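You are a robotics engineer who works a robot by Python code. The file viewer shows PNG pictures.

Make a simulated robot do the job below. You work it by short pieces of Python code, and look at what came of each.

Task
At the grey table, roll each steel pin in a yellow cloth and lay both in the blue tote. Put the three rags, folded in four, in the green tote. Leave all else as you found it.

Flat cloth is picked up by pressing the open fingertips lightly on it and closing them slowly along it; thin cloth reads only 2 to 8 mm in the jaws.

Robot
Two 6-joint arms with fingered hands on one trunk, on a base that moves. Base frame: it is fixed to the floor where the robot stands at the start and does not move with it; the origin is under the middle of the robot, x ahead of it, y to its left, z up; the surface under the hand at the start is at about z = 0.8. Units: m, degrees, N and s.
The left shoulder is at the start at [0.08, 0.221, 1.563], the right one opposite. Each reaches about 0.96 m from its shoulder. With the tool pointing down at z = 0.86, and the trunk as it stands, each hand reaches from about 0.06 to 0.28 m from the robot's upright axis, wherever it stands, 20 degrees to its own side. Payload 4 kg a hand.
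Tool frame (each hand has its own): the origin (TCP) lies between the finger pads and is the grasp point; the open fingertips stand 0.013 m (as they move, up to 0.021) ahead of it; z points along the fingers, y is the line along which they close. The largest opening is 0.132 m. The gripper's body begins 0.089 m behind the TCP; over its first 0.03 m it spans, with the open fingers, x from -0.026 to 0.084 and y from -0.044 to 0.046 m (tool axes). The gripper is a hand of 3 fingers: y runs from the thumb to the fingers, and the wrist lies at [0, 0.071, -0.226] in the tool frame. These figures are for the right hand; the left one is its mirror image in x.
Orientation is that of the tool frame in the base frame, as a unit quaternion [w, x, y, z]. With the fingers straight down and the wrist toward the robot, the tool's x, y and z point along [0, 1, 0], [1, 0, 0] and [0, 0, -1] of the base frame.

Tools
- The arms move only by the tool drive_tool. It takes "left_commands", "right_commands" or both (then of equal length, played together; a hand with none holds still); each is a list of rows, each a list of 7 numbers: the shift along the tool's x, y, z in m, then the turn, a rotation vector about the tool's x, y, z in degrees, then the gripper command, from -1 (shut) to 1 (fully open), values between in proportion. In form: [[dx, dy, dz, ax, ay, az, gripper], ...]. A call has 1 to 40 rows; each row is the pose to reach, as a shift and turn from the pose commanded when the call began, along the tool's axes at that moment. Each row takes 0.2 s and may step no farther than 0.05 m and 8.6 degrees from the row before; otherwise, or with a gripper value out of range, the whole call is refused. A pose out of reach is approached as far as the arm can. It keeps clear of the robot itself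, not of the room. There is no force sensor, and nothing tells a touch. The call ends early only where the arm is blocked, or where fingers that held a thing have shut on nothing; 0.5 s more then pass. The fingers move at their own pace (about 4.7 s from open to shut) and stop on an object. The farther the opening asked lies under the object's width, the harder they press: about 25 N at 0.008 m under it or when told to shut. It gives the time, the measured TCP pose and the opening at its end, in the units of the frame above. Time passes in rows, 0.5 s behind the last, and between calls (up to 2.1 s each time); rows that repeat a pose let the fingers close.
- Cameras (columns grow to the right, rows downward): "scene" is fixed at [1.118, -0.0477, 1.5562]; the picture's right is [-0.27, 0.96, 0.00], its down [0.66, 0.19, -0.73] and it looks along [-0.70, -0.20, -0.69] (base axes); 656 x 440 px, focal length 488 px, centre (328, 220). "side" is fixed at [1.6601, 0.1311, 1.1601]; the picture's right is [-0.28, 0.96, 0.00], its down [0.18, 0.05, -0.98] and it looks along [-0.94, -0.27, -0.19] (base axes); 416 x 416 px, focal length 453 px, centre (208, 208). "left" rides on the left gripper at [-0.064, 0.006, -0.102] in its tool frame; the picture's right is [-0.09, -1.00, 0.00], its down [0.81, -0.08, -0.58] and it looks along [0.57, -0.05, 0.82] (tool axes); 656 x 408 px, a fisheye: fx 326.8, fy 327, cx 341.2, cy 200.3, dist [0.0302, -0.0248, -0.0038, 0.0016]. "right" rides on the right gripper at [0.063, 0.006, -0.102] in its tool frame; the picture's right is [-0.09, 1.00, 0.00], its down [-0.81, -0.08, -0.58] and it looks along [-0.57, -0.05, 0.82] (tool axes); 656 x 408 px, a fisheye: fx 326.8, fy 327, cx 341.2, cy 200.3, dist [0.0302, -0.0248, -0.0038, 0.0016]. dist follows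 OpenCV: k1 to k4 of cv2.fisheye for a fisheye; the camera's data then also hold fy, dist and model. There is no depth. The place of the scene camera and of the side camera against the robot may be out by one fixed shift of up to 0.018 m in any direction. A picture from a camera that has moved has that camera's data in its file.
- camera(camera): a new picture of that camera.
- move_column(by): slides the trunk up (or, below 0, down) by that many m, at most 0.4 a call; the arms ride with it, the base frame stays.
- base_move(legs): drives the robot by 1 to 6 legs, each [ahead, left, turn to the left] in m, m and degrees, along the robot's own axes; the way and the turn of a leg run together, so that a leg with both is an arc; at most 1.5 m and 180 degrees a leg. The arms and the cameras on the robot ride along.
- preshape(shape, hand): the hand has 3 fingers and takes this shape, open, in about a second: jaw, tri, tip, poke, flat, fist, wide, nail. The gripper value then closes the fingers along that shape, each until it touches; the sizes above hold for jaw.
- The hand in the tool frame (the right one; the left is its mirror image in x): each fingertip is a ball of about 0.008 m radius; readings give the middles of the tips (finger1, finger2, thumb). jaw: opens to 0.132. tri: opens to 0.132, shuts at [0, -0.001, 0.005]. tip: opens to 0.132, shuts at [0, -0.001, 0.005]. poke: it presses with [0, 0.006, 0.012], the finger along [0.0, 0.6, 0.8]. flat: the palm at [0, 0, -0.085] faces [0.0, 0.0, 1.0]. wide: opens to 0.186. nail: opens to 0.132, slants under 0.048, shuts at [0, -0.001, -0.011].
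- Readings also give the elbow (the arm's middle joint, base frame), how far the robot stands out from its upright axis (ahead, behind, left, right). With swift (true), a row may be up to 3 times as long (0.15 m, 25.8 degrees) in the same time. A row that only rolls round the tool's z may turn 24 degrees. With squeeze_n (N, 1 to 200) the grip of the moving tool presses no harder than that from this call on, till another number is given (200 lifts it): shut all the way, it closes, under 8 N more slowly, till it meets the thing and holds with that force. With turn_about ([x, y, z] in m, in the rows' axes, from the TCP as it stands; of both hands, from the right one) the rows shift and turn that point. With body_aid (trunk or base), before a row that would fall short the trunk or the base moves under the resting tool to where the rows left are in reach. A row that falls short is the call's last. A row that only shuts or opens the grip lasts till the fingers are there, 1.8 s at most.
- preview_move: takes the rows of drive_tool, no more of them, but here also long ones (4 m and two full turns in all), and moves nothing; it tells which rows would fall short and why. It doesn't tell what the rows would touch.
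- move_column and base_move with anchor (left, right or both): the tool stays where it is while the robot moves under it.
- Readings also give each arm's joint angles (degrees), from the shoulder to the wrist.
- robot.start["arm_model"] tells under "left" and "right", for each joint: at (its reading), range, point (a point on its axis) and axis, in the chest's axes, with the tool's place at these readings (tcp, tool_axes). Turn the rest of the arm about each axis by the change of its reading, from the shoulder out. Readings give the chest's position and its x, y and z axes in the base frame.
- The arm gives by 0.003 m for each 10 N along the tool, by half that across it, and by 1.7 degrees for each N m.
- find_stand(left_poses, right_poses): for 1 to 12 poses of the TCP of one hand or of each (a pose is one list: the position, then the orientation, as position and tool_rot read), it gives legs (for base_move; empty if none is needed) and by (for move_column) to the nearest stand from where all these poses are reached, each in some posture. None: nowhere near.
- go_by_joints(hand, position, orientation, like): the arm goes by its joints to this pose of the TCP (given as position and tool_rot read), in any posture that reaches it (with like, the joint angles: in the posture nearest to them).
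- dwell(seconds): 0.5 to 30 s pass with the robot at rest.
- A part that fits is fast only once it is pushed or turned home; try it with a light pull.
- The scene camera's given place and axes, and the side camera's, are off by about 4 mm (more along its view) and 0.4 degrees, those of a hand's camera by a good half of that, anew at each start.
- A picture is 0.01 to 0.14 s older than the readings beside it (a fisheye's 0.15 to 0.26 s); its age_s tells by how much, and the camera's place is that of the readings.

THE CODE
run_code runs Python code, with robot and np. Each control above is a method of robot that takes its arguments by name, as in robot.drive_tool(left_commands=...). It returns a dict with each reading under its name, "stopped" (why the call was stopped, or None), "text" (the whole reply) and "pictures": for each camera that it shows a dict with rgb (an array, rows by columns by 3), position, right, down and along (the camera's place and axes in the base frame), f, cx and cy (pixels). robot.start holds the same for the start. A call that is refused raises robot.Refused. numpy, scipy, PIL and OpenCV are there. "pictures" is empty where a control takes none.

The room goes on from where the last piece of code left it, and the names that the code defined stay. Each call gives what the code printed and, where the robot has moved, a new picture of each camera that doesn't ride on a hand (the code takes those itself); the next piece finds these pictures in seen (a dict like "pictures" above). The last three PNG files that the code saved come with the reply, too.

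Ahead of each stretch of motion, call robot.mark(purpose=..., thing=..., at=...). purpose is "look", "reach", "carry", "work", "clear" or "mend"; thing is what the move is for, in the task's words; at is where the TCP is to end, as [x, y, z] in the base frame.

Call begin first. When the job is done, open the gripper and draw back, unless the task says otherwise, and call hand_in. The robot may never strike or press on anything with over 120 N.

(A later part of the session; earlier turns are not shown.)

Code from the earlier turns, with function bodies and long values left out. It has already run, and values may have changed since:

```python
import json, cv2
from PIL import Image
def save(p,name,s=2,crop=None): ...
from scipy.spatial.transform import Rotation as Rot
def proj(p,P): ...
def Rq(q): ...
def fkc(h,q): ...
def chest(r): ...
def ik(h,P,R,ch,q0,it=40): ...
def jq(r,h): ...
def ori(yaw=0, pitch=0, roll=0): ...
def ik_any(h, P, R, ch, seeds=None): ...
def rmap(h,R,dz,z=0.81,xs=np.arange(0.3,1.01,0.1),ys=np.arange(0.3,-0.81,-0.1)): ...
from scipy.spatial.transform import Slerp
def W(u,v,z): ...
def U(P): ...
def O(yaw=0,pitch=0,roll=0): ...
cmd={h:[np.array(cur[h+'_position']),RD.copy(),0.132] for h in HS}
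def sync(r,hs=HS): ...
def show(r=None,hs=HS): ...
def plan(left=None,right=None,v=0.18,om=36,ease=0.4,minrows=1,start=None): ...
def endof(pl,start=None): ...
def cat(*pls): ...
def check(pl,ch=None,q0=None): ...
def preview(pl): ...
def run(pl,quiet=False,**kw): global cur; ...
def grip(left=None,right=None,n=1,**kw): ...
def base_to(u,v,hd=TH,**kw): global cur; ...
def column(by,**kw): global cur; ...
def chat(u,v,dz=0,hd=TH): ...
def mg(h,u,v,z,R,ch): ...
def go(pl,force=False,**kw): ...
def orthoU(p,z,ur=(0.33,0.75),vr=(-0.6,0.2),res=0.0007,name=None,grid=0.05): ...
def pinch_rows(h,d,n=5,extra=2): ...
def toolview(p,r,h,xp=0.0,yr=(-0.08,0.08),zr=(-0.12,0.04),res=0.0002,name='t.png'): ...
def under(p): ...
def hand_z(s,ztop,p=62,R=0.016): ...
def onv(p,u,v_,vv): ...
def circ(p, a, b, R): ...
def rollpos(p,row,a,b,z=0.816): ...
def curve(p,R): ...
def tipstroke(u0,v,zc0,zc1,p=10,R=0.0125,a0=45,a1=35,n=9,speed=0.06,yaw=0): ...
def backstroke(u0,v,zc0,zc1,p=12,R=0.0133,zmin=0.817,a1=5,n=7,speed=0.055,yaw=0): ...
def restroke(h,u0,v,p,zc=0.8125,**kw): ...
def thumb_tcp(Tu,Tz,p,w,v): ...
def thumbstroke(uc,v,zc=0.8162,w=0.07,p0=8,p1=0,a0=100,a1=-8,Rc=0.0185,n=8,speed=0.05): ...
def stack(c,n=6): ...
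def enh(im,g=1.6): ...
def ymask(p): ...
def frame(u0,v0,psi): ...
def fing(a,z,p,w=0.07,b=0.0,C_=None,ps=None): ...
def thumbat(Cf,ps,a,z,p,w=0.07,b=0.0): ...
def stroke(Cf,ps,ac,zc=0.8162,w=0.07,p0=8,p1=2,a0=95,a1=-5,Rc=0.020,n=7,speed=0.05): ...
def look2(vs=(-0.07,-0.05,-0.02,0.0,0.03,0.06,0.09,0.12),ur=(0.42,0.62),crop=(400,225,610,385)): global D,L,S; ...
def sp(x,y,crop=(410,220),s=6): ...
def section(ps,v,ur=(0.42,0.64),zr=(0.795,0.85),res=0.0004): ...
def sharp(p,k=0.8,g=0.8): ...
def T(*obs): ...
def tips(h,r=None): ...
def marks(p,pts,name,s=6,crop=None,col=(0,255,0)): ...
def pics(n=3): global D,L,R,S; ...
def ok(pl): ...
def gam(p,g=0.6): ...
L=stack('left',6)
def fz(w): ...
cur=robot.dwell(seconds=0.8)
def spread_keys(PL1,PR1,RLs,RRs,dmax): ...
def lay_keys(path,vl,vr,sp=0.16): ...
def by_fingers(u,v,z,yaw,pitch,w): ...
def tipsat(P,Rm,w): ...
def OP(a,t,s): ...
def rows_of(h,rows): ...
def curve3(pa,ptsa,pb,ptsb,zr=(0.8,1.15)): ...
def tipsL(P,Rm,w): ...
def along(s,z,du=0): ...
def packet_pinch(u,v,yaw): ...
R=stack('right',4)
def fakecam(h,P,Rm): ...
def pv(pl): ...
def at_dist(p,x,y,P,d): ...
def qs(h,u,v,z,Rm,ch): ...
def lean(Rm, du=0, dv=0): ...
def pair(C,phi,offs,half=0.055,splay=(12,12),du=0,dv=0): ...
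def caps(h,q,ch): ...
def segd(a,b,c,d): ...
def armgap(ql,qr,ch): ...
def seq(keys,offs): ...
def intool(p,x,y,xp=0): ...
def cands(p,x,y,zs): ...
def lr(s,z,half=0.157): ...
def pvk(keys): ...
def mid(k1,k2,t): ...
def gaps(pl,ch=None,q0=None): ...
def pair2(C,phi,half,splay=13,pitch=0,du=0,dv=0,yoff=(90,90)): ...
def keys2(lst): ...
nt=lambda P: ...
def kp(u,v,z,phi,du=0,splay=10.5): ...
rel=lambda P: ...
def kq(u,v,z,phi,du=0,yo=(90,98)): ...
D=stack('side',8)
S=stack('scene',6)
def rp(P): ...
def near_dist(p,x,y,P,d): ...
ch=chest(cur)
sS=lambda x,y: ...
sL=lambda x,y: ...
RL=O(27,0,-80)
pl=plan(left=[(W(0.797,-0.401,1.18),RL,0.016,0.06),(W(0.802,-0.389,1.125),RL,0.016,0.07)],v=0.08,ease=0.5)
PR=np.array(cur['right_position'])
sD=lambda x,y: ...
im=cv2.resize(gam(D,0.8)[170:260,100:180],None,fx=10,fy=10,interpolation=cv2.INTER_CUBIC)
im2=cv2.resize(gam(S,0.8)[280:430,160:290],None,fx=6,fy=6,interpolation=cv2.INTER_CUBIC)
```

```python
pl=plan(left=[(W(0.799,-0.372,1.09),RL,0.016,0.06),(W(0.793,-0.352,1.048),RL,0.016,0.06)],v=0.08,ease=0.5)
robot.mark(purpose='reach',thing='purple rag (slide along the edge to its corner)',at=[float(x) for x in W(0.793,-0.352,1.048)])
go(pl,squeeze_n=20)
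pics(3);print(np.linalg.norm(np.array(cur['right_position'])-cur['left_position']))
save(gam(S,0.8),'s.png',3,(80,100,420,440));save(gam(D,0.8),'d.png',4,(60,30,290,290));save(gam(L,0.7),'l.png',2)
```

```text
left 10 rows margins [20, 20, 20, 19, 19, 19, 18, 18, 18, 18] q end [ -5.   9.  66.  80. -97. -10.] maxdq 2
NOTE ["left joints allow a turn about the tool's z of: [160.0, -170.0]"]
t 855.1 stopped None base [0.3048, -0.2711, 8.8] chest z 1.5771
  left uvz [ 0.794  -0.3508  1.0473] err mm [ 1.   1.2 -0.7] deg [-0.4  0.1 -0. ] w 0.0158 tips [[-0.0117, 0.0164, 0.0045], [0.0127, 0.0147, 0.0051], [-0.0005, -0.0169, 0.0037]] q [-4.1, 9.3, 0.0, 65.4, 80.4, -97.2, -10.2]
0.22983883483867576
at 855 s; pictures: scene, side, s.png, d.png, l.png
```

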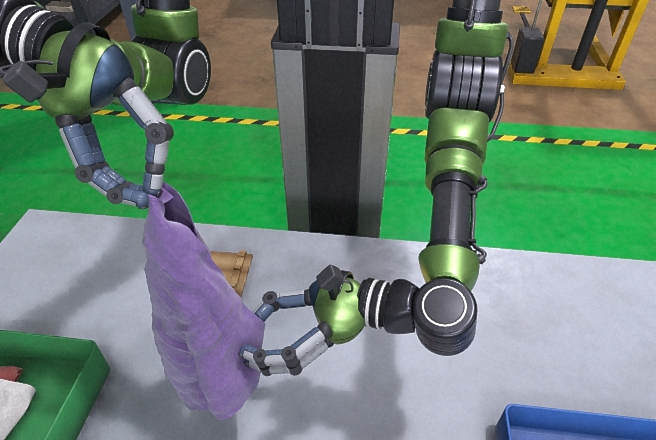

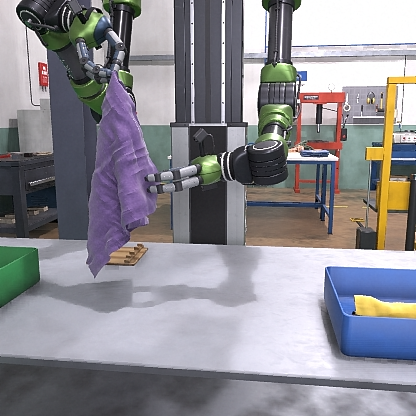

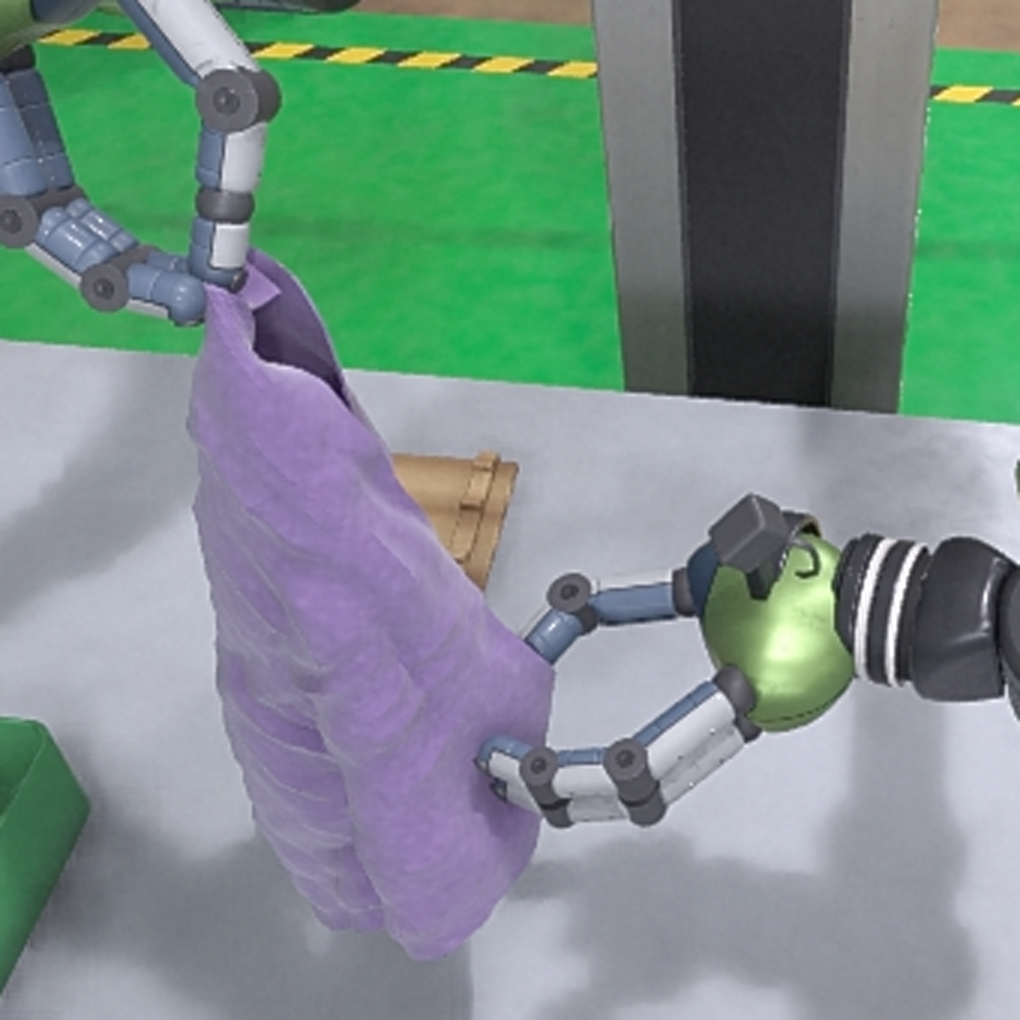

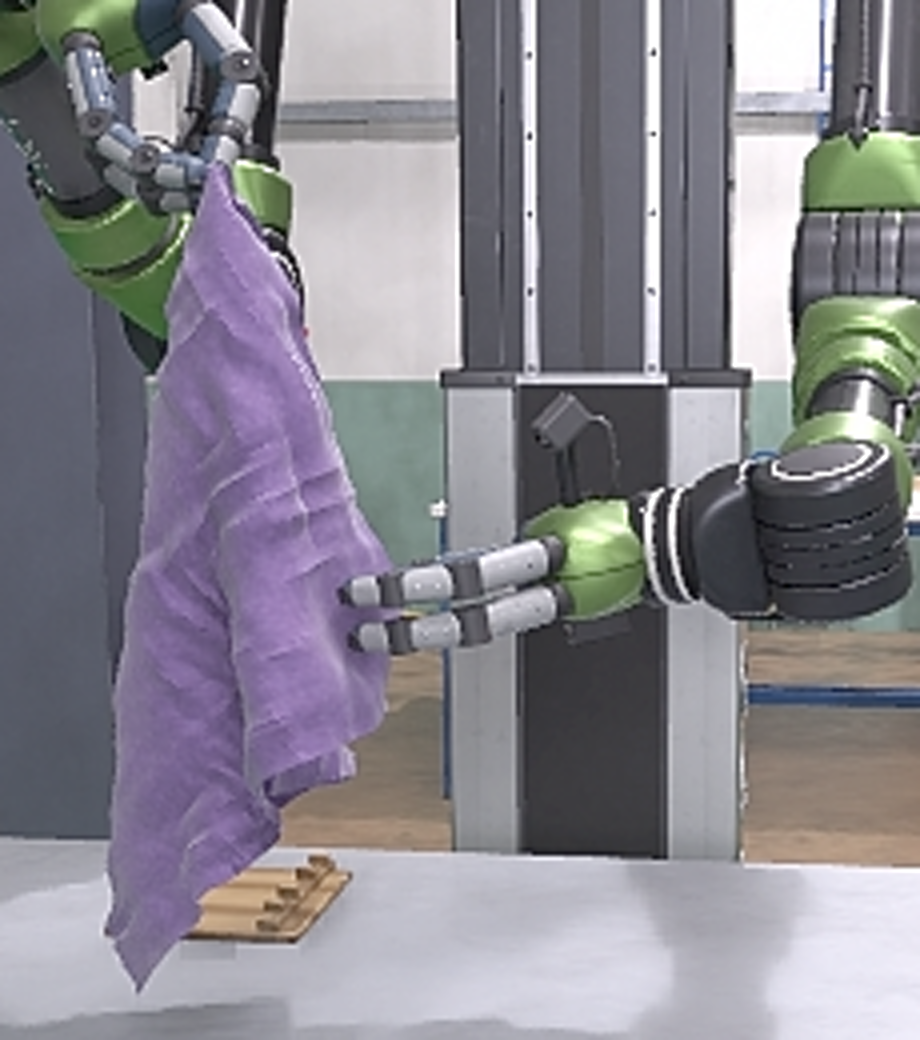

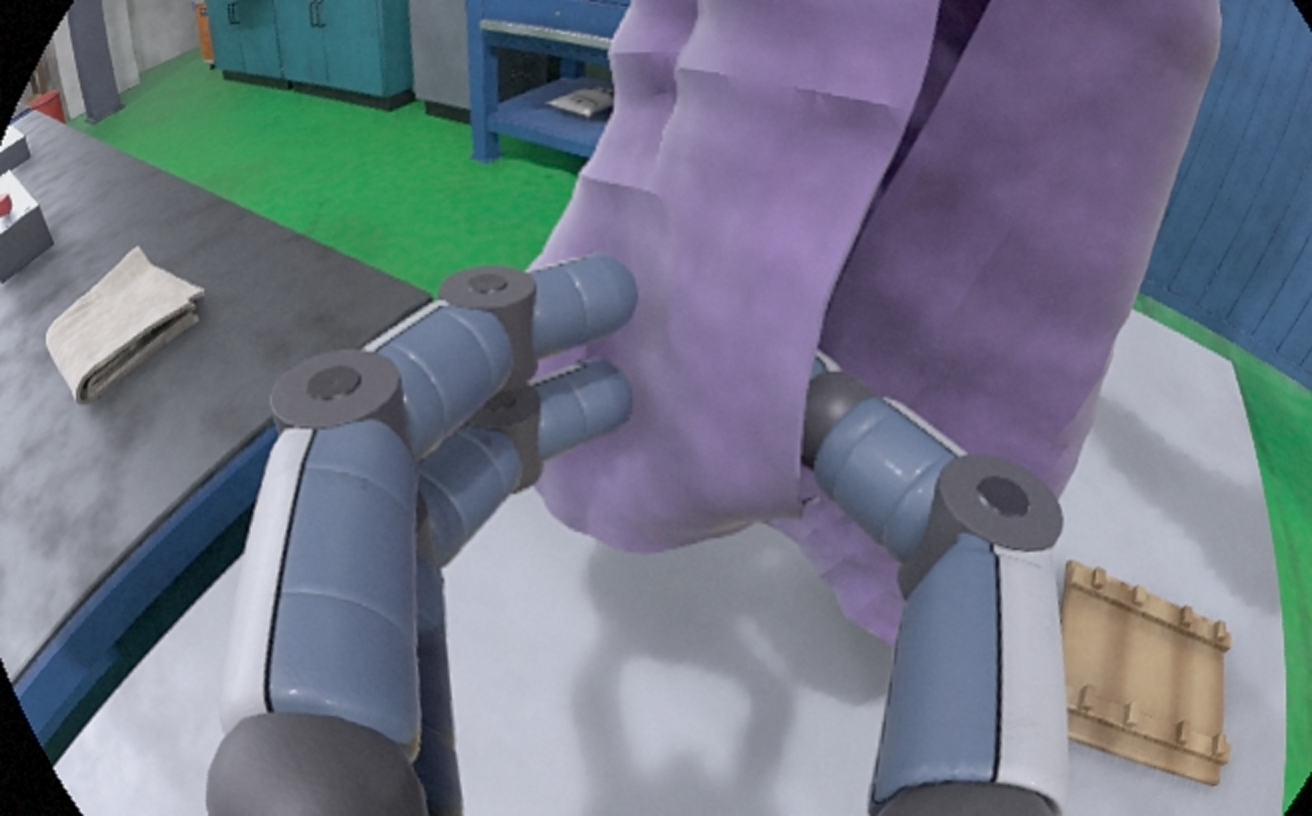

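```python
for d in (0.265,0.275,0.285,0.295): print(d,at_dist(L,*sL(803,515),PR,d).round(4))
FE=[sL(*p) for p in [(937,0),(925,80),(895,150),(855,240),(825,320),(806,390),(800,460),(803,515)]]
fe=curve3(S,[sS(*p) for p in [(440,540),(470,590),(500,625),(530,645),(553,668),(552,700),(548,740)]],L,FE,(0.97,1.2))
BE=[sL(*p) for p in [(803,515),(760,520),(710,540),(650,552),(590,540),(545,510),(535,485)]]
print('bottom');be=curve3(D,[sD(*p) for p in [(385,712),(378,725),(360,738),(340,748),(300,762),(265,782)]],L,BE,(0.93,1.05))
print(U(tips('left')).round(4))
save(gam(L,0.7),'l.png',5,(250,120,470,300));save(gam(D,0.8),'d.png',10,(105,160,195,245))
```

```text
0.265 [ 0.7626 -0.3665  1.0039]
0.275 [ 0.7631 -0.3763  0.9915]
0.285 [ 0.7637 -0.3856  0.9797]
0.295 [ 0.7642 -0.3946  0.9684]
(226.33666666666664, 279.67) [ 0.759 -0.377  1.125] 40.8
(236.33666666666664, 296.33666666666664) [ 0.766 -0.366  1.105] 0.6
(246.33666666666664, 308.0033333333334) [ 0.768 -0.356  1.086] 1.0
(256.33666666666664, 314.67) [ 0.768 -0.345  1.074] 1.3
(264.0033333333334, 322.33666666666664) [ 0.765 -0.338  1.055] 0.6
(263.67, 333.0033333333334) [ 0.764 -0.341  1.029] 13.5
(262.33666666666664, 346.33666666666664) [ 0.77  -0.344  1.007] 41.6
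bottom
(155.87, 207.62) [ 0.809 -0.338  0.998] 0.3
(154.12, 210.87) [ 0.812 -0.341  0.992] 0.6
(149.62, 214.12) [ 0.826 -0.347  0.988] 0.2
(144.62, 216.62) [ 0.786 -0.368  0.974] 1.7
(134.62, 220.12) [ 0.772 -0.393  0.963] 0.7
(125.87, 225.12) [ 0.765 -0.415  0.95 ] 6.3
[[ 0.8115 -0.349   1.058 ]
 [ 0.8083 -0.3467  1.0339]
 [ 0.7806 -0.3618  1.0472]]
at 855 s; pictures: l.png, d.png
```

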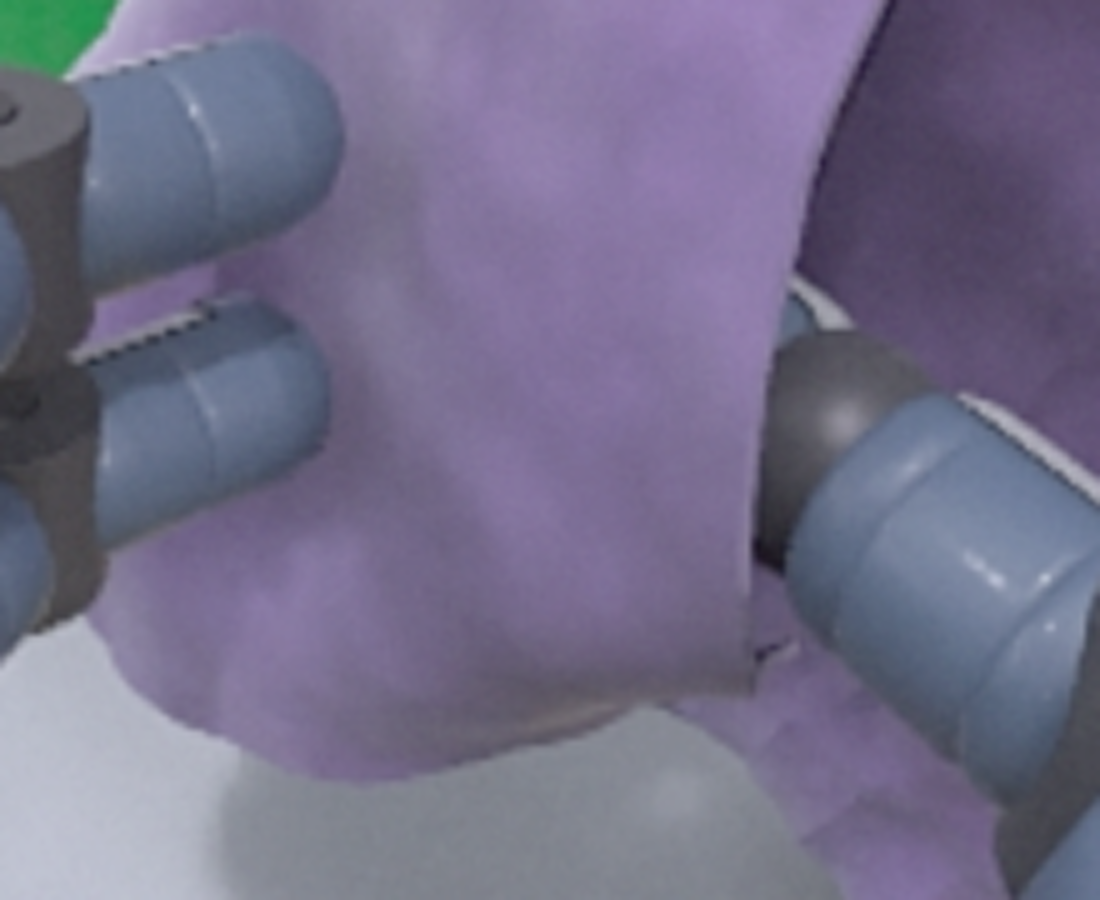

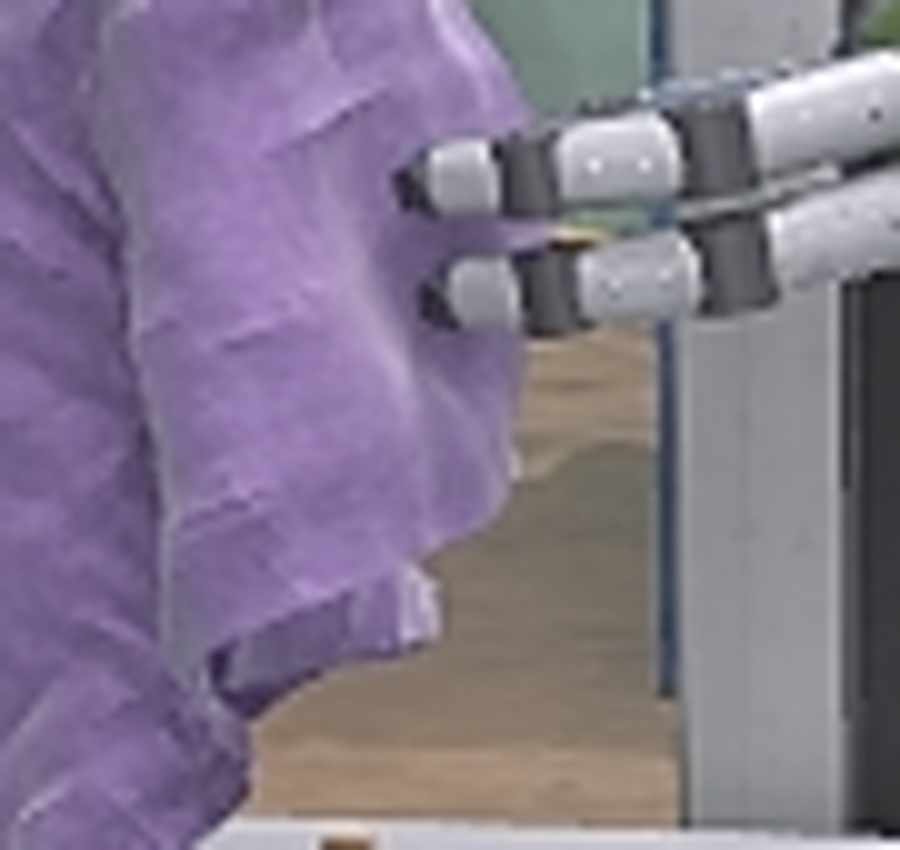

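```python
pl=plan(left=[(W(0.782,-0.339,1.025),RL,0.0125,0.04)],v=0.08,ease=0.4)
robot.mark(purpose='reach',thing='purple rag (second corner)',at=[float(x) for x in W(0.782,-0.339,1.025)])
go(pl,squeeze_n=20)
pics(3);print(np.linalg.norm(np.array(cur['right_position'])-cur['left_position']))
save(gam(S,0.8),'s.png',5,(160,250,360,440));save(gam(D,0.8),'d.png',10,(105,160,195,245));save(gam(L,0.7),'l.png',3,(180,60,560,360))
```

```text
left 6 rows margins [18, 17, 17, 17, 17, 17] q end [ -3.   9.  62.  79. -98. -14.] maxdq 1
NOTE ["left joints allow a turn about the tool's z of: [160.0, -180.0]"]
t 856.8 stopped None base [0.3048, -0.2711, 8.8] chest z 1.5771
  left uvz [ 0.7828 -0.3377  1.0244] err mm [ 0.8  1.3 -0.6] deg [-0.4  0.1 -0. ] w 0.0076 tips [[-0.0115, 0.0109, 0.0045], [0.0117, 0.0118, 0.0045], [-0.0001, -0.0121, 0.0044]] q [-2.4, 9.0, 0.0, 61.6, 79.3, -98.1, -14.6]
0.254630104268918
at 858 s; pictures: scene, side, s.png, d.png, l.png
```

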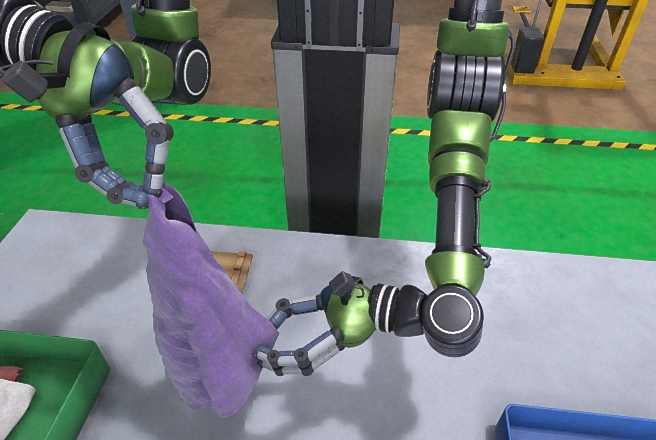

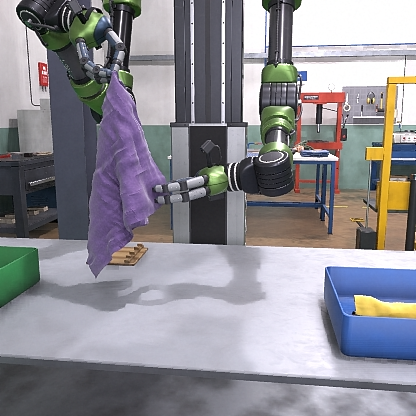

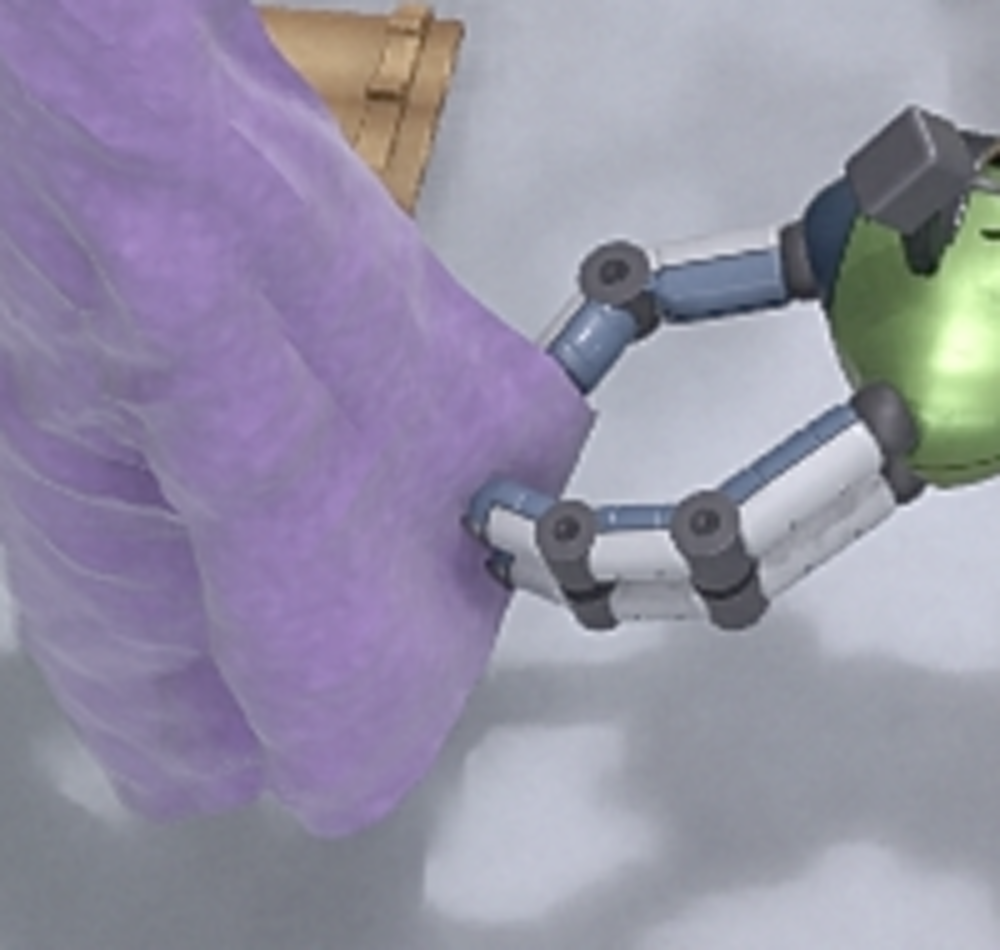

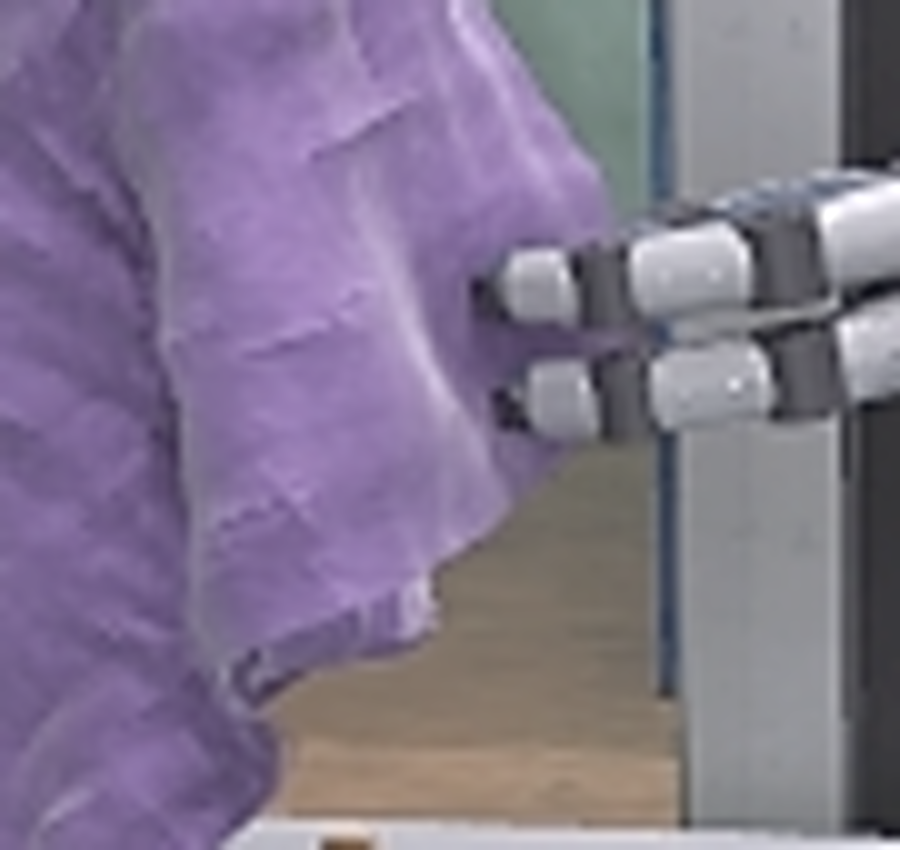

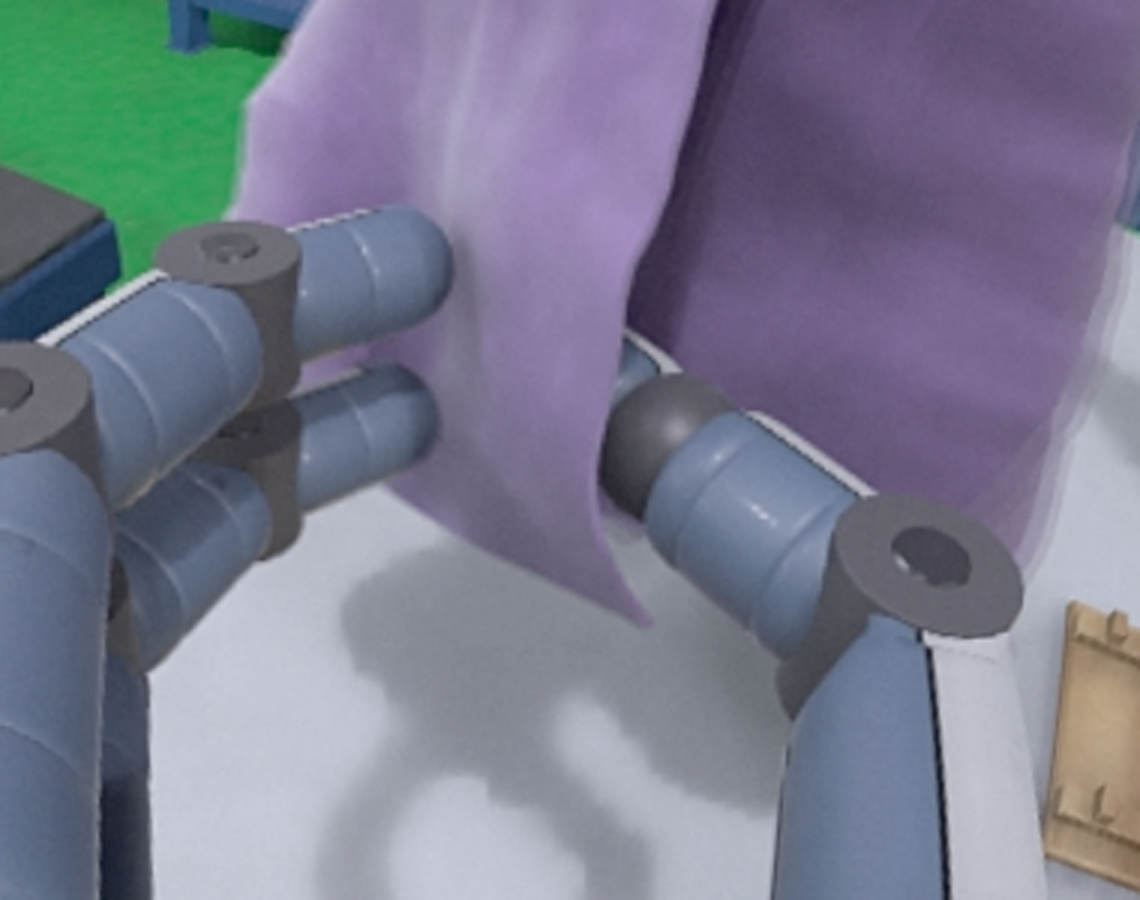

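```python
cL=lambda x,y:(180+x/3-0.33,60+y/3-0.33);cS=lambda x,y:(160+x/5-0.4,250+y/5-0.4)
Cn=T((L,*cL(650,626)),(S,*cS(596,412)))
PL=np.array(cur['left_position']);RLc=Rq(cur['left_tool_rot'])
print('corner in tool',(RLc.T@(W(*Cn)-PL)).round(4),'d',np.linalg.norm(W(*Cn)-PR))
e1=curve3(S,[cS(*p) for p in [(420,240),(470,295),(510,330),(545,352),(575,390)]],L,[cL(*p) for p in [(715,0),(690,100),(665,210),(632,280),(610,390),(597,490),(605,560),(650,626)]],(0.98,1.15))
e2=curve3(S,[cS(*p) for p in [(580,450),(558,495),(510,600)]],L,[cL(*p) for p in [(650,626),(560,590),(470,540),(390,490),(330,440)]],(0.97,1.05))
for P in e1+e2: print((RLc.T@(P-PL)).round(4))
```

```text
[ 0.7494 -0.3249  1.0112] [0.001 0.001]
corner in tool [ 0.0176 -0.0239 -0.024 ] d 0.2714461640915192
(243.6, 297.6) [ 0.752 -0.363  1.084] 67.3
(253.6, 308.6) [ 0.762 -0.349  1.077] 19.4
(261.6, 315.6) [ 0.764 -0.34   1.068] 0.5
(268.6, 320.0) [ 0.763 -0.332  1.058] 1.4
(274.6, 327.6) [ 0.762 -0.326  1.041] 1.1
(275.6, 339.6) [ 0.755 -0.329  1.003] 0.6
(271.20000000000005, 348.6) [ 0.766 -0.334  0.997] 0.5
(261.6, 369.6) [ 0.794 -0.341  0.991] 0.5
[-0.0601 -0.0395 -0.0013]
[-0.0519 -0.0245 -0.008 ]
[-0.0418 -0.0176 -0.0138]
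[-0.0307 -0.0154 -0.0193]
[-0.013  -0.0135 -0.0222]
[ 0.0246 -0.0205 -0.0161]
[ 0.029  -0.0131 -0.0067]
[0.0316 0.0086 0.0134]
at 858 s; pictures: none, as the robot has not moved
```

```python
P1=cmd['left'][0]+RL@np.array([0.009,0,-0.005])
rows=[(cmd['left'][0]+(P1-cmd['left'][0])*t,RL,w) for t,w in [(0.4,0.0125),(0.85,0.0125),(1,0.0125),(1,0),(1,0)]]
robot.mark(purpose='reach',thing='purple rag (second corner)',at=[float(x) for x in P1])
go({'left':rows},squeeze_n=20)
pics(3);print(np.linalg.norm(np.array(cur['right_position'])-cur['left_position']))
save(gam(S,0.8),'s.png',5,(160,250,360,440));save(gam(D,0.8),'d.png',10,(105,160,195,245));save(gam(L,0.7),'l.png',3,(180,60,560,360))
```

```text
left 5 rows margins [17, 16, 16, 16, 16] q end [ -2.   9.  61.  79. -98. -15.] maxdq 1
NOTE ["left joints allow a turn about the tool's z of: [150.0, -180.0]"]
t 859.8 stopped None base [0.3048, -0.2711, 8.8] chest z 1.5771
  left uvz [ 0.78   -0.3318  1.0165] err mm [ 1.   1.4 -0.5] deg [-0.4  0.1 -0. ] w 0.0043 tips [[-0.0118, 0.0061, 0.0028], [0.0121, 0.0049, 0.0029], [0.0001, -0.0039, 0.0008]] q [-1.6, 9.2, 0.0, 59.9, 78.7, -98.5, -16.2]
0.26392978232855807
at 860 s; pictures: scene, side, s.png, d.png, l.png
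```

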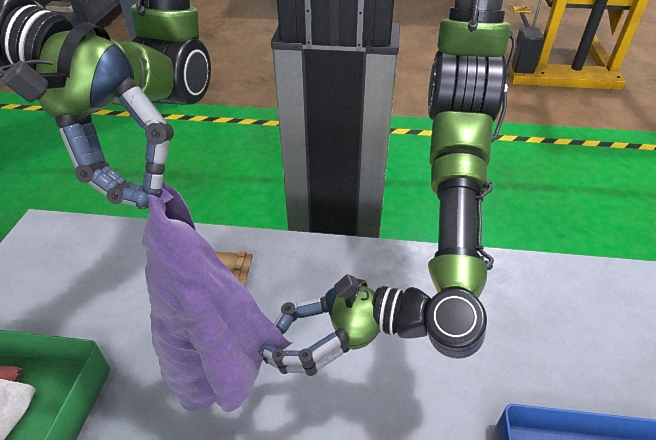

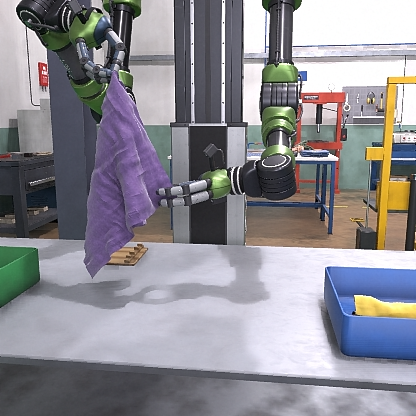

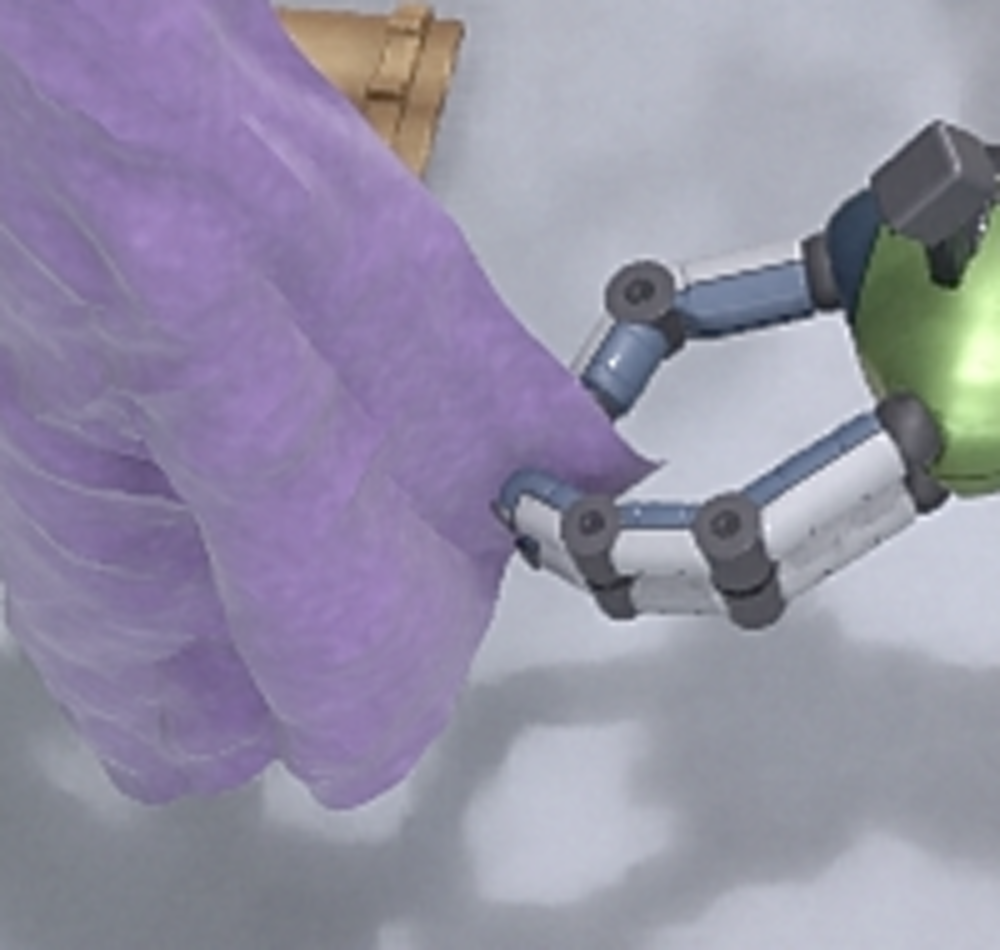

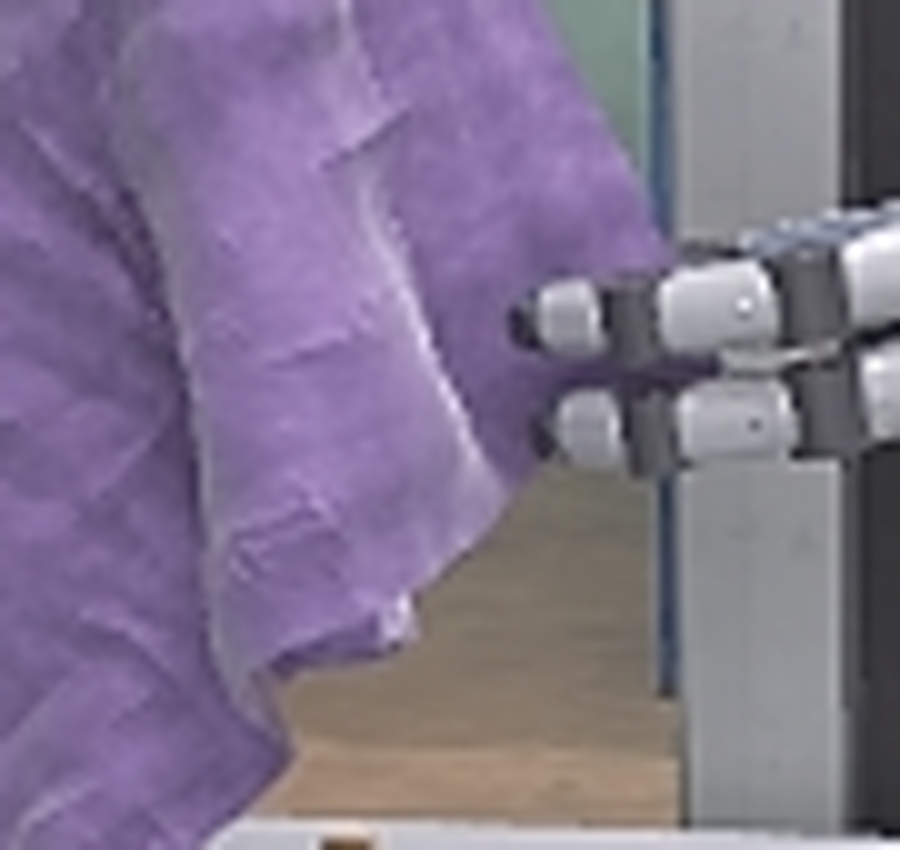

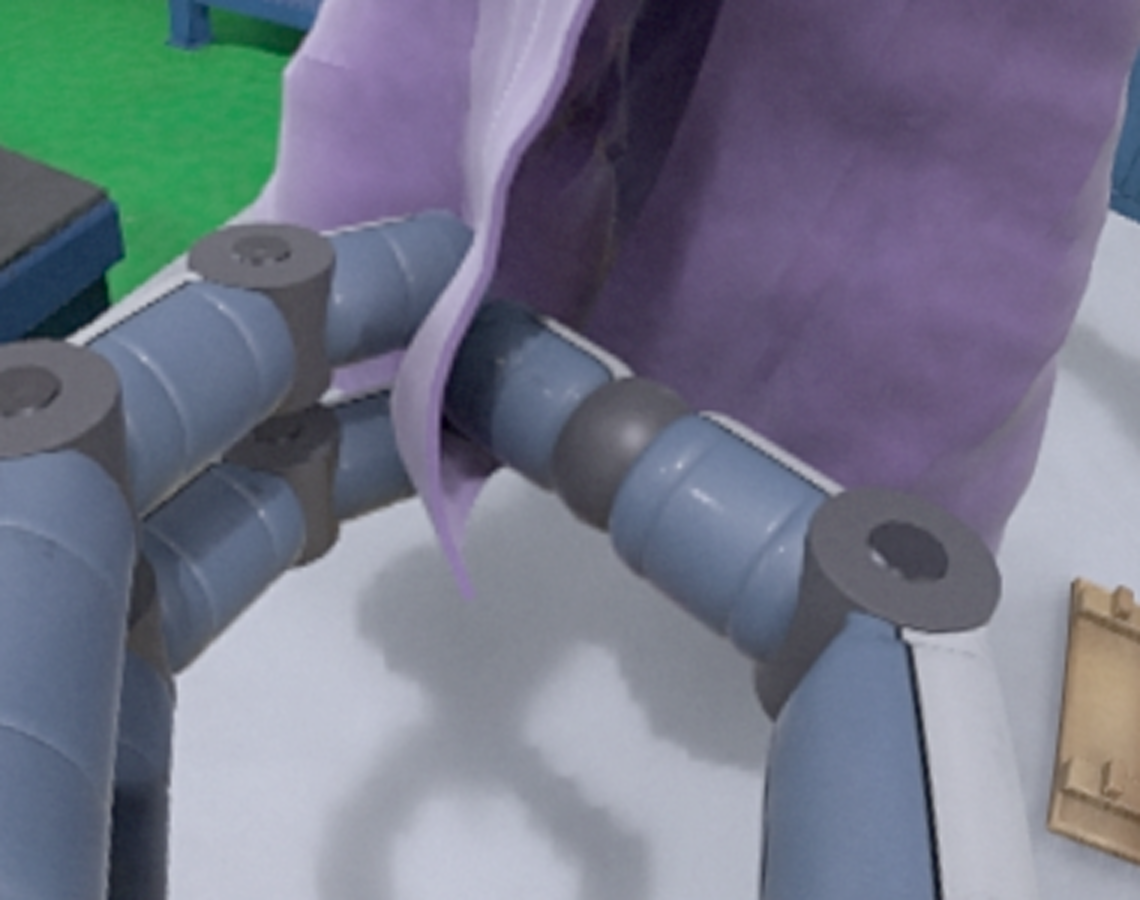

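```python
Cn=T((L,*cL(469,596)),(S,*cS(666,463)))
PL=np.array(cur['left_position']);RLc=Rq(cur['left_tool_rot'])
print('corner in tool',(RLc.T@(W(*Cn)-PL)).round(4),'d',np.linalg.norm(W(*Cn)-PR))
n_=np.array([0.866,-0.5,0]);t_=np.array([0.5,0.866,0]);C0=np.array([0.68,-0.25,0])
print(lr(0.10,1.165,0.131))
PL1,PR1=[W(*x) for x in lr(0.10,1.17,0.131)]
for yaw in (-30,-25,-20):
  for p in (55,66,75):
    print(yaw,p,[ (lambda r:int(r[2]) if r[1]<1e-3 else -99)(ik(h,P,O(yaw,p),ch,jq(cur,h))) for h,P in (('left',PL1),('right',PR1))])
RLs=[O(18,14,-66),O(5,32,-46),O(-11,51,-23),O(-25,66,0)]
RRs=[O(-72,-2,36),O(-66,24,30),O(-48,48,16),O(-25,66,0)]
kl,kr=spread_keys(PL1,PR1,RLs,RRs,0.262)
for a,b in zip(kl,kr): print(U(a[0]).round(3),U(b[0]).round(3),round(np.linalg.norm(a[0]-b[0]),3))
pl=plan(left=kl,right=kr,v=0.13,om=32,ease=0.8);check(pl);gaps(pl)
```

```text
[ 0.7641 -0.3038  1.0147] [0.0003 0.0003]
corner in tool [ 0.0072 -0.0014 -0.0315] d 0.27670144560518667
(array([ 0.8321  , -0.186554,  1.165   ]), array([ 0.7011  , -0.413446,  1.165   ]))
-30 55 [6, -1]
-30 66 [20, 6]
-30 75 [27, 13]
-25 55 [6, 0]
-25 66 [21, 9]
-25 75 [26, 16]
-20 55 [6, 0]
-20 66 [22, 11]
-20 75 [25, 18]
[ 0.792 -0.297  1.055] [ 0.744 -0.441  1.26 ] 0.255
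[ 0.806 -0.26   1.094] [ 0.721 -0.448  1.236] 0.251
[ 0.819 -0.223  1.132] [ 0.705 -0.44   1.2  ] 0.254
[ 0.832 -0.187  1.17 ] [ 0.701 -0.413  1.17 ] 0.262
left 21 rows margins [16, 15, 14, 12, 10, 8, 6, 4, 3, 2, 1, 2, 3, 4, 6, 9, 13, 16, 19, 20, 21] q end [ -4.  -4. 122.   9. -94. -19.] maxdq 5
right 21 rows margins [10, 9, 8, 7, 5, 4, 2, 0, -2, -3, -4, -4, -4, -4, -3, 0, 3, 5, 7, 8, 8] q end [ -44.  -12.  130.  -25. -106.   60.] maxdq 7
gaps [198, 196, 194, 191, 187, 183, 179, 171, 163, 156, 151, 148, 138, 120, 104, 92, 82, 76, 74, 73, 73]
at 860 s; pictures: none, as the robot has not moved
```

```python
from scipy.optimize import minimize
def eul(Rm):
    # inverse of O
    def f(x): return Rot.from_matrix(O(*x)@Rm.T).magnitude()
    best=min((minimize(f,x0,method='Nelder-Mead',options=dict(xatol=1e-2,fatol=1e-5)) for x0 in ([0,30,0],[-50,10,30],[20,10,-60])),key=lambda r:r.fun);return best.x.round()
def orient_path(h,Ps,R0,R1,mmin=9):
    sl=Slerp([0,1],Rot.from_matrix([R0,R1]));q=jq(cur,h);o=[];n=len(Ps);x0=np.zeros(3)
    for i,P in enumerate(Ps):
        Rs=sl((i+1)/n).as_matrix()
        def f(x):
            qq,e,m=ik(h,P,Rot.from_rotvec(np.radians(x)).as_matrix()@Rs,ch,q)
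            return x@x+30*max(0,mmin-m)**2+1e6*max(0,e-3e-4)
        r=minimize(f,x0+0.5,method='Nelder-Mead',options=dict(xatol=0.2,fatol=0.5,initial_simplex=np.vstack([x0,x0+8*np.eye(3)])));x0=r.x
        Rm=Rot.from_rotvec(np.radians(r.x)).as_matrix()@Rs;q,e,m=ik(h,P,Rm,ch,q);o.append(Rm);print(h,U(P).round(3),eul(Rm),'dev',r.x.round(),'m',round(m),q.round())
    return o
PL1,PR1=[W(*x) for x in lr(0.115,1.165,0.130)]
Rf=O(-24,68,0)
kl,kr=spread_keys(PL1,PR1,[Rf]*6,[Rf]*6,0.26)
RLs=orient_path('left',[k[0] for k in kl],cmd['left'][1],Rf);RRs=orient_path('right',[k[0] for k in kr],cmd['right'][1],Rf)
kl,kr=spread_keys(PL1,PR1,RLs,RRs,0.26)
pl=plan(left=kl,right=kr,v=0.13,om=32,ease=0.8);check(pl);gaps(pl)
print([round(np.linalg.norm(a[0]-b[0]),3) for a,b in zip(pl['left'],pl['right'])])
```

```text
left [ 0.79  -0.31   1.042] [ 27.  13. -74.] dev [0. 0. 0.] m 18 [ -1.   5.  76.  68. -97. -12.]
left [ 0.801 -0.287  1.066] [ 26.  26. -67.] dev [0. 0. 0.] m 19 [ -0.   2.  89.  57. -96. -10.]
left [ 0.812 -0.264  1.091] [ 23.  39. -59.] dev [0. 0. 0.] m 19 [ -1.   1.  99.  45. -96. -10.]
left [ 0.823 -0.241  1.116] [ 16.  51. -48.] dev [0. 0. 0.] m 20 [ -2.  -1. 108.  33. -95. -11.]
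left [ 0.834 -0.218  1.14 ] [  3.  61. -30.] dev [0. 0. 0.] m 22 [ -3.  -2. 114.  21. -93. -14.]
left [ 0.845 -0.195  1.165] [ 156.  112. -180.] dev [0. 0. 0.] m 26 [ -5.  -3. 118.   9. -89. -17.]
right [ 0.754 -0.438  1.262] [-72. -12.  37.] dev [ 4. -3. -5.] m 9 [   9.    3.  132.   67. -106.   92.]
right [ 0.741 -0.446  1.252] [-71.   2.  42.] dev [ 9. -6. -6.] m 8 [   5.   -2.  139.   55. -107.   80.]
right [ 0.728 -0.451  1.234] [-65.  11.  43.] dev [16. -4. -1.] m 7 [   4.   -7.  140.   49. -108.   67.]
right [ 0.718 -0.449  1.209] [-64.  47.  31.] dev [-4. -7. -7.] m 8 [ -25.   -9.  139.   -2. -107.   68.]
right [ 0.714 -0.438  1.184] [-45.  55.  20.] dev [ 0. -1.  0.] m 9 [ -30.  -12.  136.   -8. -106.   57.]
right [ 0.715 -0.42   1.165] [-24.  68.  -0.] dev [-0.  0. -0.] m 13 [ -41.  -12.  128.  -26. -102.   57.]
left 22 rows margins [16, 17, 17, 17, 18, 18, 18, 18, 18, 18, 18, 19, 19, 19, 19, 20, 21, 22, 23, 24, 25, 25] q end [ -5.  -3. 119.   9. -89. -17.] maxdq 6
right 22 rows margins [10, 9, 9, 8, 8, 7, 7, 6, 6, 4, 3, 3, 4, 5, 7, 7, 8, 10, 11, 12, 12, 12] q end [ -42.  -13.  128.  -26. -102.   58.] maxdq 9
gaps [198, 196, 193, 190, 186, 182, 176, 171, 166, 161, 155, 150, 145, 142, 124, 110, 97, 86, 77, 74, 72, 72]
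[np.float64(0.263), np.float64(0.262), np.float64(0.26), np.float64(0.258), np.float64(0.256), np.float64(0.254), np.float64(0.252), np.float64(0.25), np.float64(0.25), np.float64(0.25), np.float64(0.25), np.float64(0.25), np.float64(0.25), np.float64(0.25), np.float64(0.251), np.float64(0.252), np.float64(0.254), np.float64(0.256), np.float64(0.258), np.float64(0.259), np.float64(0.26), np.float64(0.26)]
at 860 s; pictures: none, as the robot has not moved
```

```python
Rp=[(0.768,-0.432,1.258),(0.768,-0.432,1.245),(0.762,-0.43,1.222),(0.75,-0.427,1.195),(0.733,-0.423,1.173),tuple(U(PR1))]
Ld=[(0.792,-0.307,1.040),(0.808,-0.275,1.066),(0.824,-0.24,1.095),(0.836,-0.212,1.125),(0.843,-0.198,1.15),tuple(U(PL1))]
ds=[0.257,0.252,0.250,0.252,0.256,0.26]
PRs=[W(*p) for p in Rp];PLs=[]
for pr,l,d in zip(PRs,Ld,ds):
    v=W(*l)-pr;PLs.append(pr+v/np.linalg.norm(v)*d)
RLs=orient_path('left',PLs,cmd['left'][1],Rf);RRs=orient_path('right',PRs,cmd['right'][1],Rf,8)
pl=plan(left=[(p,r,0) for p,r in zip(PLs,RLs)],right=[(p,r,0) for p,r in zip(PRs,RRs)],v=0.13,om=32,ease=0.8);check(pl);gaps(pl)
print([float(round(np.linalg.norm(a[0]-b[0]),3)) for a,b in zip(pl['left'],pl['right'])]);pv(pl)
```

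```text
left [ 0.792 -0.305  1.036] [ 27.  13. -74.] dev [0. 0. 0.] m 18 [  0.   6.  74.  67. -97. -13.]
left [ 0.81  -0.268  1.058] [ 26.  26. -67.] dev [0. 0. 0.] m 17 [  3.   4.  86.  56. -98. -13.]
left [ 0.827 -0.229  1.088] [ 23.  39. -59.] dev [0. 0. 0.] m 16 [  4.   3.  96.  45. -99. -14.]
left [ 0.84  -0.203  1.122] [ 16.  51. -48.] dev [0. 0. 0.] m 17 [  4.   2. 105.  34. -98. -15.]
left [ 0.845 -0.194  1.15 ] [  3.  61. -30.] dev [0. 0. 0.] m 20 [  0.   0. 113.  22. -95. -17.]
left [ 0.845 -0.195  1.165] [ 156.  112. -180.] dev [0. 0. 0.] m 26 [ -5.  -3. 118.   9. -89. -17.]
right [ 0.768 -0.432  1.258] [-71. -12.  36.] dev [ 2. -2. -3.] m 8 [   8.    6.  129.   66. -107.   92.]
right [ 0.768 -0.432  1.245] [-70.   5.  39.] dev [ 4. -6. -5.] m 8 [   0.    2.  134.   49. -107.   81.]
right [ 0.762 -0.43   1.222] [-66.  23.  38.] dev [ 4. -7. -3.] m 8 [  -9.   -2.  136.   29. -107.   70.]
right [ 0.75  -0.427  1.195] [-58.  40.  31.] dev [ 2. -3. -1.] m 8 [ -20.   -5.  134.   10. -107.   62.]
right [ 0.733 -0.423  1.173] [-45.  54.  19.] dev [0. 0. 0.] m 9 [ -30.   -8.  131.   -8. -106.   58.]
right [ 0.715 -0.42   1.165] [ 156.  112. -180.] dev [0. 0. 0.] m 13 [ -41.  -13.  128.  -26. -102.   57.]
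left 21 rows margins [16, 17, 17, 17, 17, 17, 17, 16, 16, 16, 15, 15, 16, 16, 17, 19, 20, 22, 24, 25, 25] q end [ -5.  -3. 119.   9. -89. -17.] maxdq 5
right 21 rows margins [10, 9, 9, 8, 7, 6, 7, 7, 6, 7, 7, 7, 7, 8, 8, 9, 10, 11, 12, 12, 13] q end [ -42.  -13.  128.  -26. -102.   57.] maxdq 7
gaps [198, 197, 195, 193, 189, 186, 181, 174, 167, 163, 160, 159, 148, 128, 109, 93, 82, 76, 73, 72, 72]
[0.263, 0.262, 0.261, 0.258, 0.256, 0.254, 0.253, 0.251, 0.25, 0.25, 0.25, 0.251, 0.252, 0.252, 0.254, 0.256, 0.257, 0.258, 0.259, 0.26, 0.26]
at 860 s; pictures: scene, side
```

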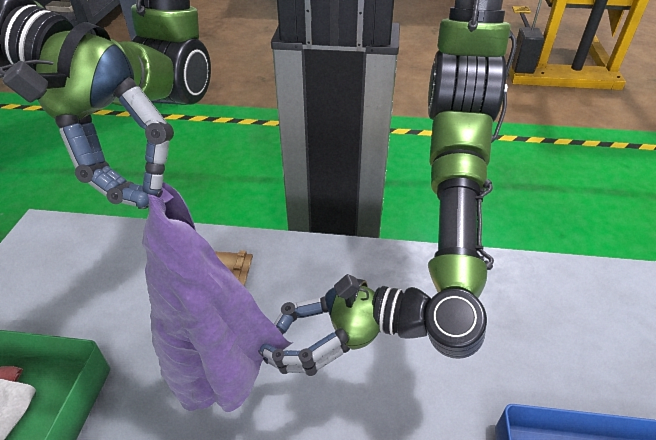

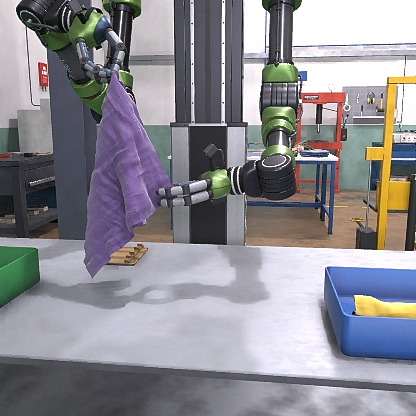

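```python
robot.mark(purpose='work',thing='purple rag (spread it by two corners)',at=[float(x) for x in PL1])
go(pl,squeeze_n=20)
pics(3)
save(gam(S,0.8),'s.png',2);save(gam(D,0.8),'d.png',4,(60,60,300,300));Image.fromarray(np.vstack([gam(L,0.7),gam(R,0.7)])).resize((984,1224)).save('l.png')
```

```text
left 21 rows margins [16, 17, 17, 17, 17, 17, 17, 16, 16, 16, 15, 15, 16, 16, 17, 19, 20, 22, 24, 25, 25] q end [ -5.  -3. 119.   9. -89. -17.] maxdq 5
right 21 rows margins [10, 9, 9, 8, 7, 6, 7, 7, 6, 7, 7, 7, 7, 8, 8, 9, 10, 11, 12, 12, 13] q end [ -42.  -13.  128.  -26. -102.   57.] maxdq 7
NOTE ["left joints allow a turn about the tool's z of: [130.0, -200.0]", "right joints allow a turn about the tool's z of: [100.0, -20.0]"]
t 865.0 stopped None base [0.3048, -0.2711, 8.8] chest z 1.5771
  left uvz [ 0.8449 -0.1931  1.1647] err mm [ 0.3  1.8 -0.3] deg [-0.2 -0.1  0.1] w 0.0036 tips [[-0.0124, 0.0053, 0.0033], [0.0121, 0.0049, 0.0029], [0.0002, -0.002, 0.0004]] q [-4.8, -3.4, 0.0, 119.1, 9.1, -88.9, -17.3]
  right uvz [ 0.7141 -0.419   1.1645] err mm [-0.5  1.1 -0.5] deg [-0.1  0.1  0.1] w 0.0025 tips [[0.0119, 0.0103, 0.0052], [-0.0124, 0.0126, 0.0021], [0.0, 0.0, 0.001]] q [-42.2, -12.7, 0.0, 128.0, -26.2, -102.0, 57.8]
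at 866 s; pictures: scene, side, s.png, d.png, l.png
```

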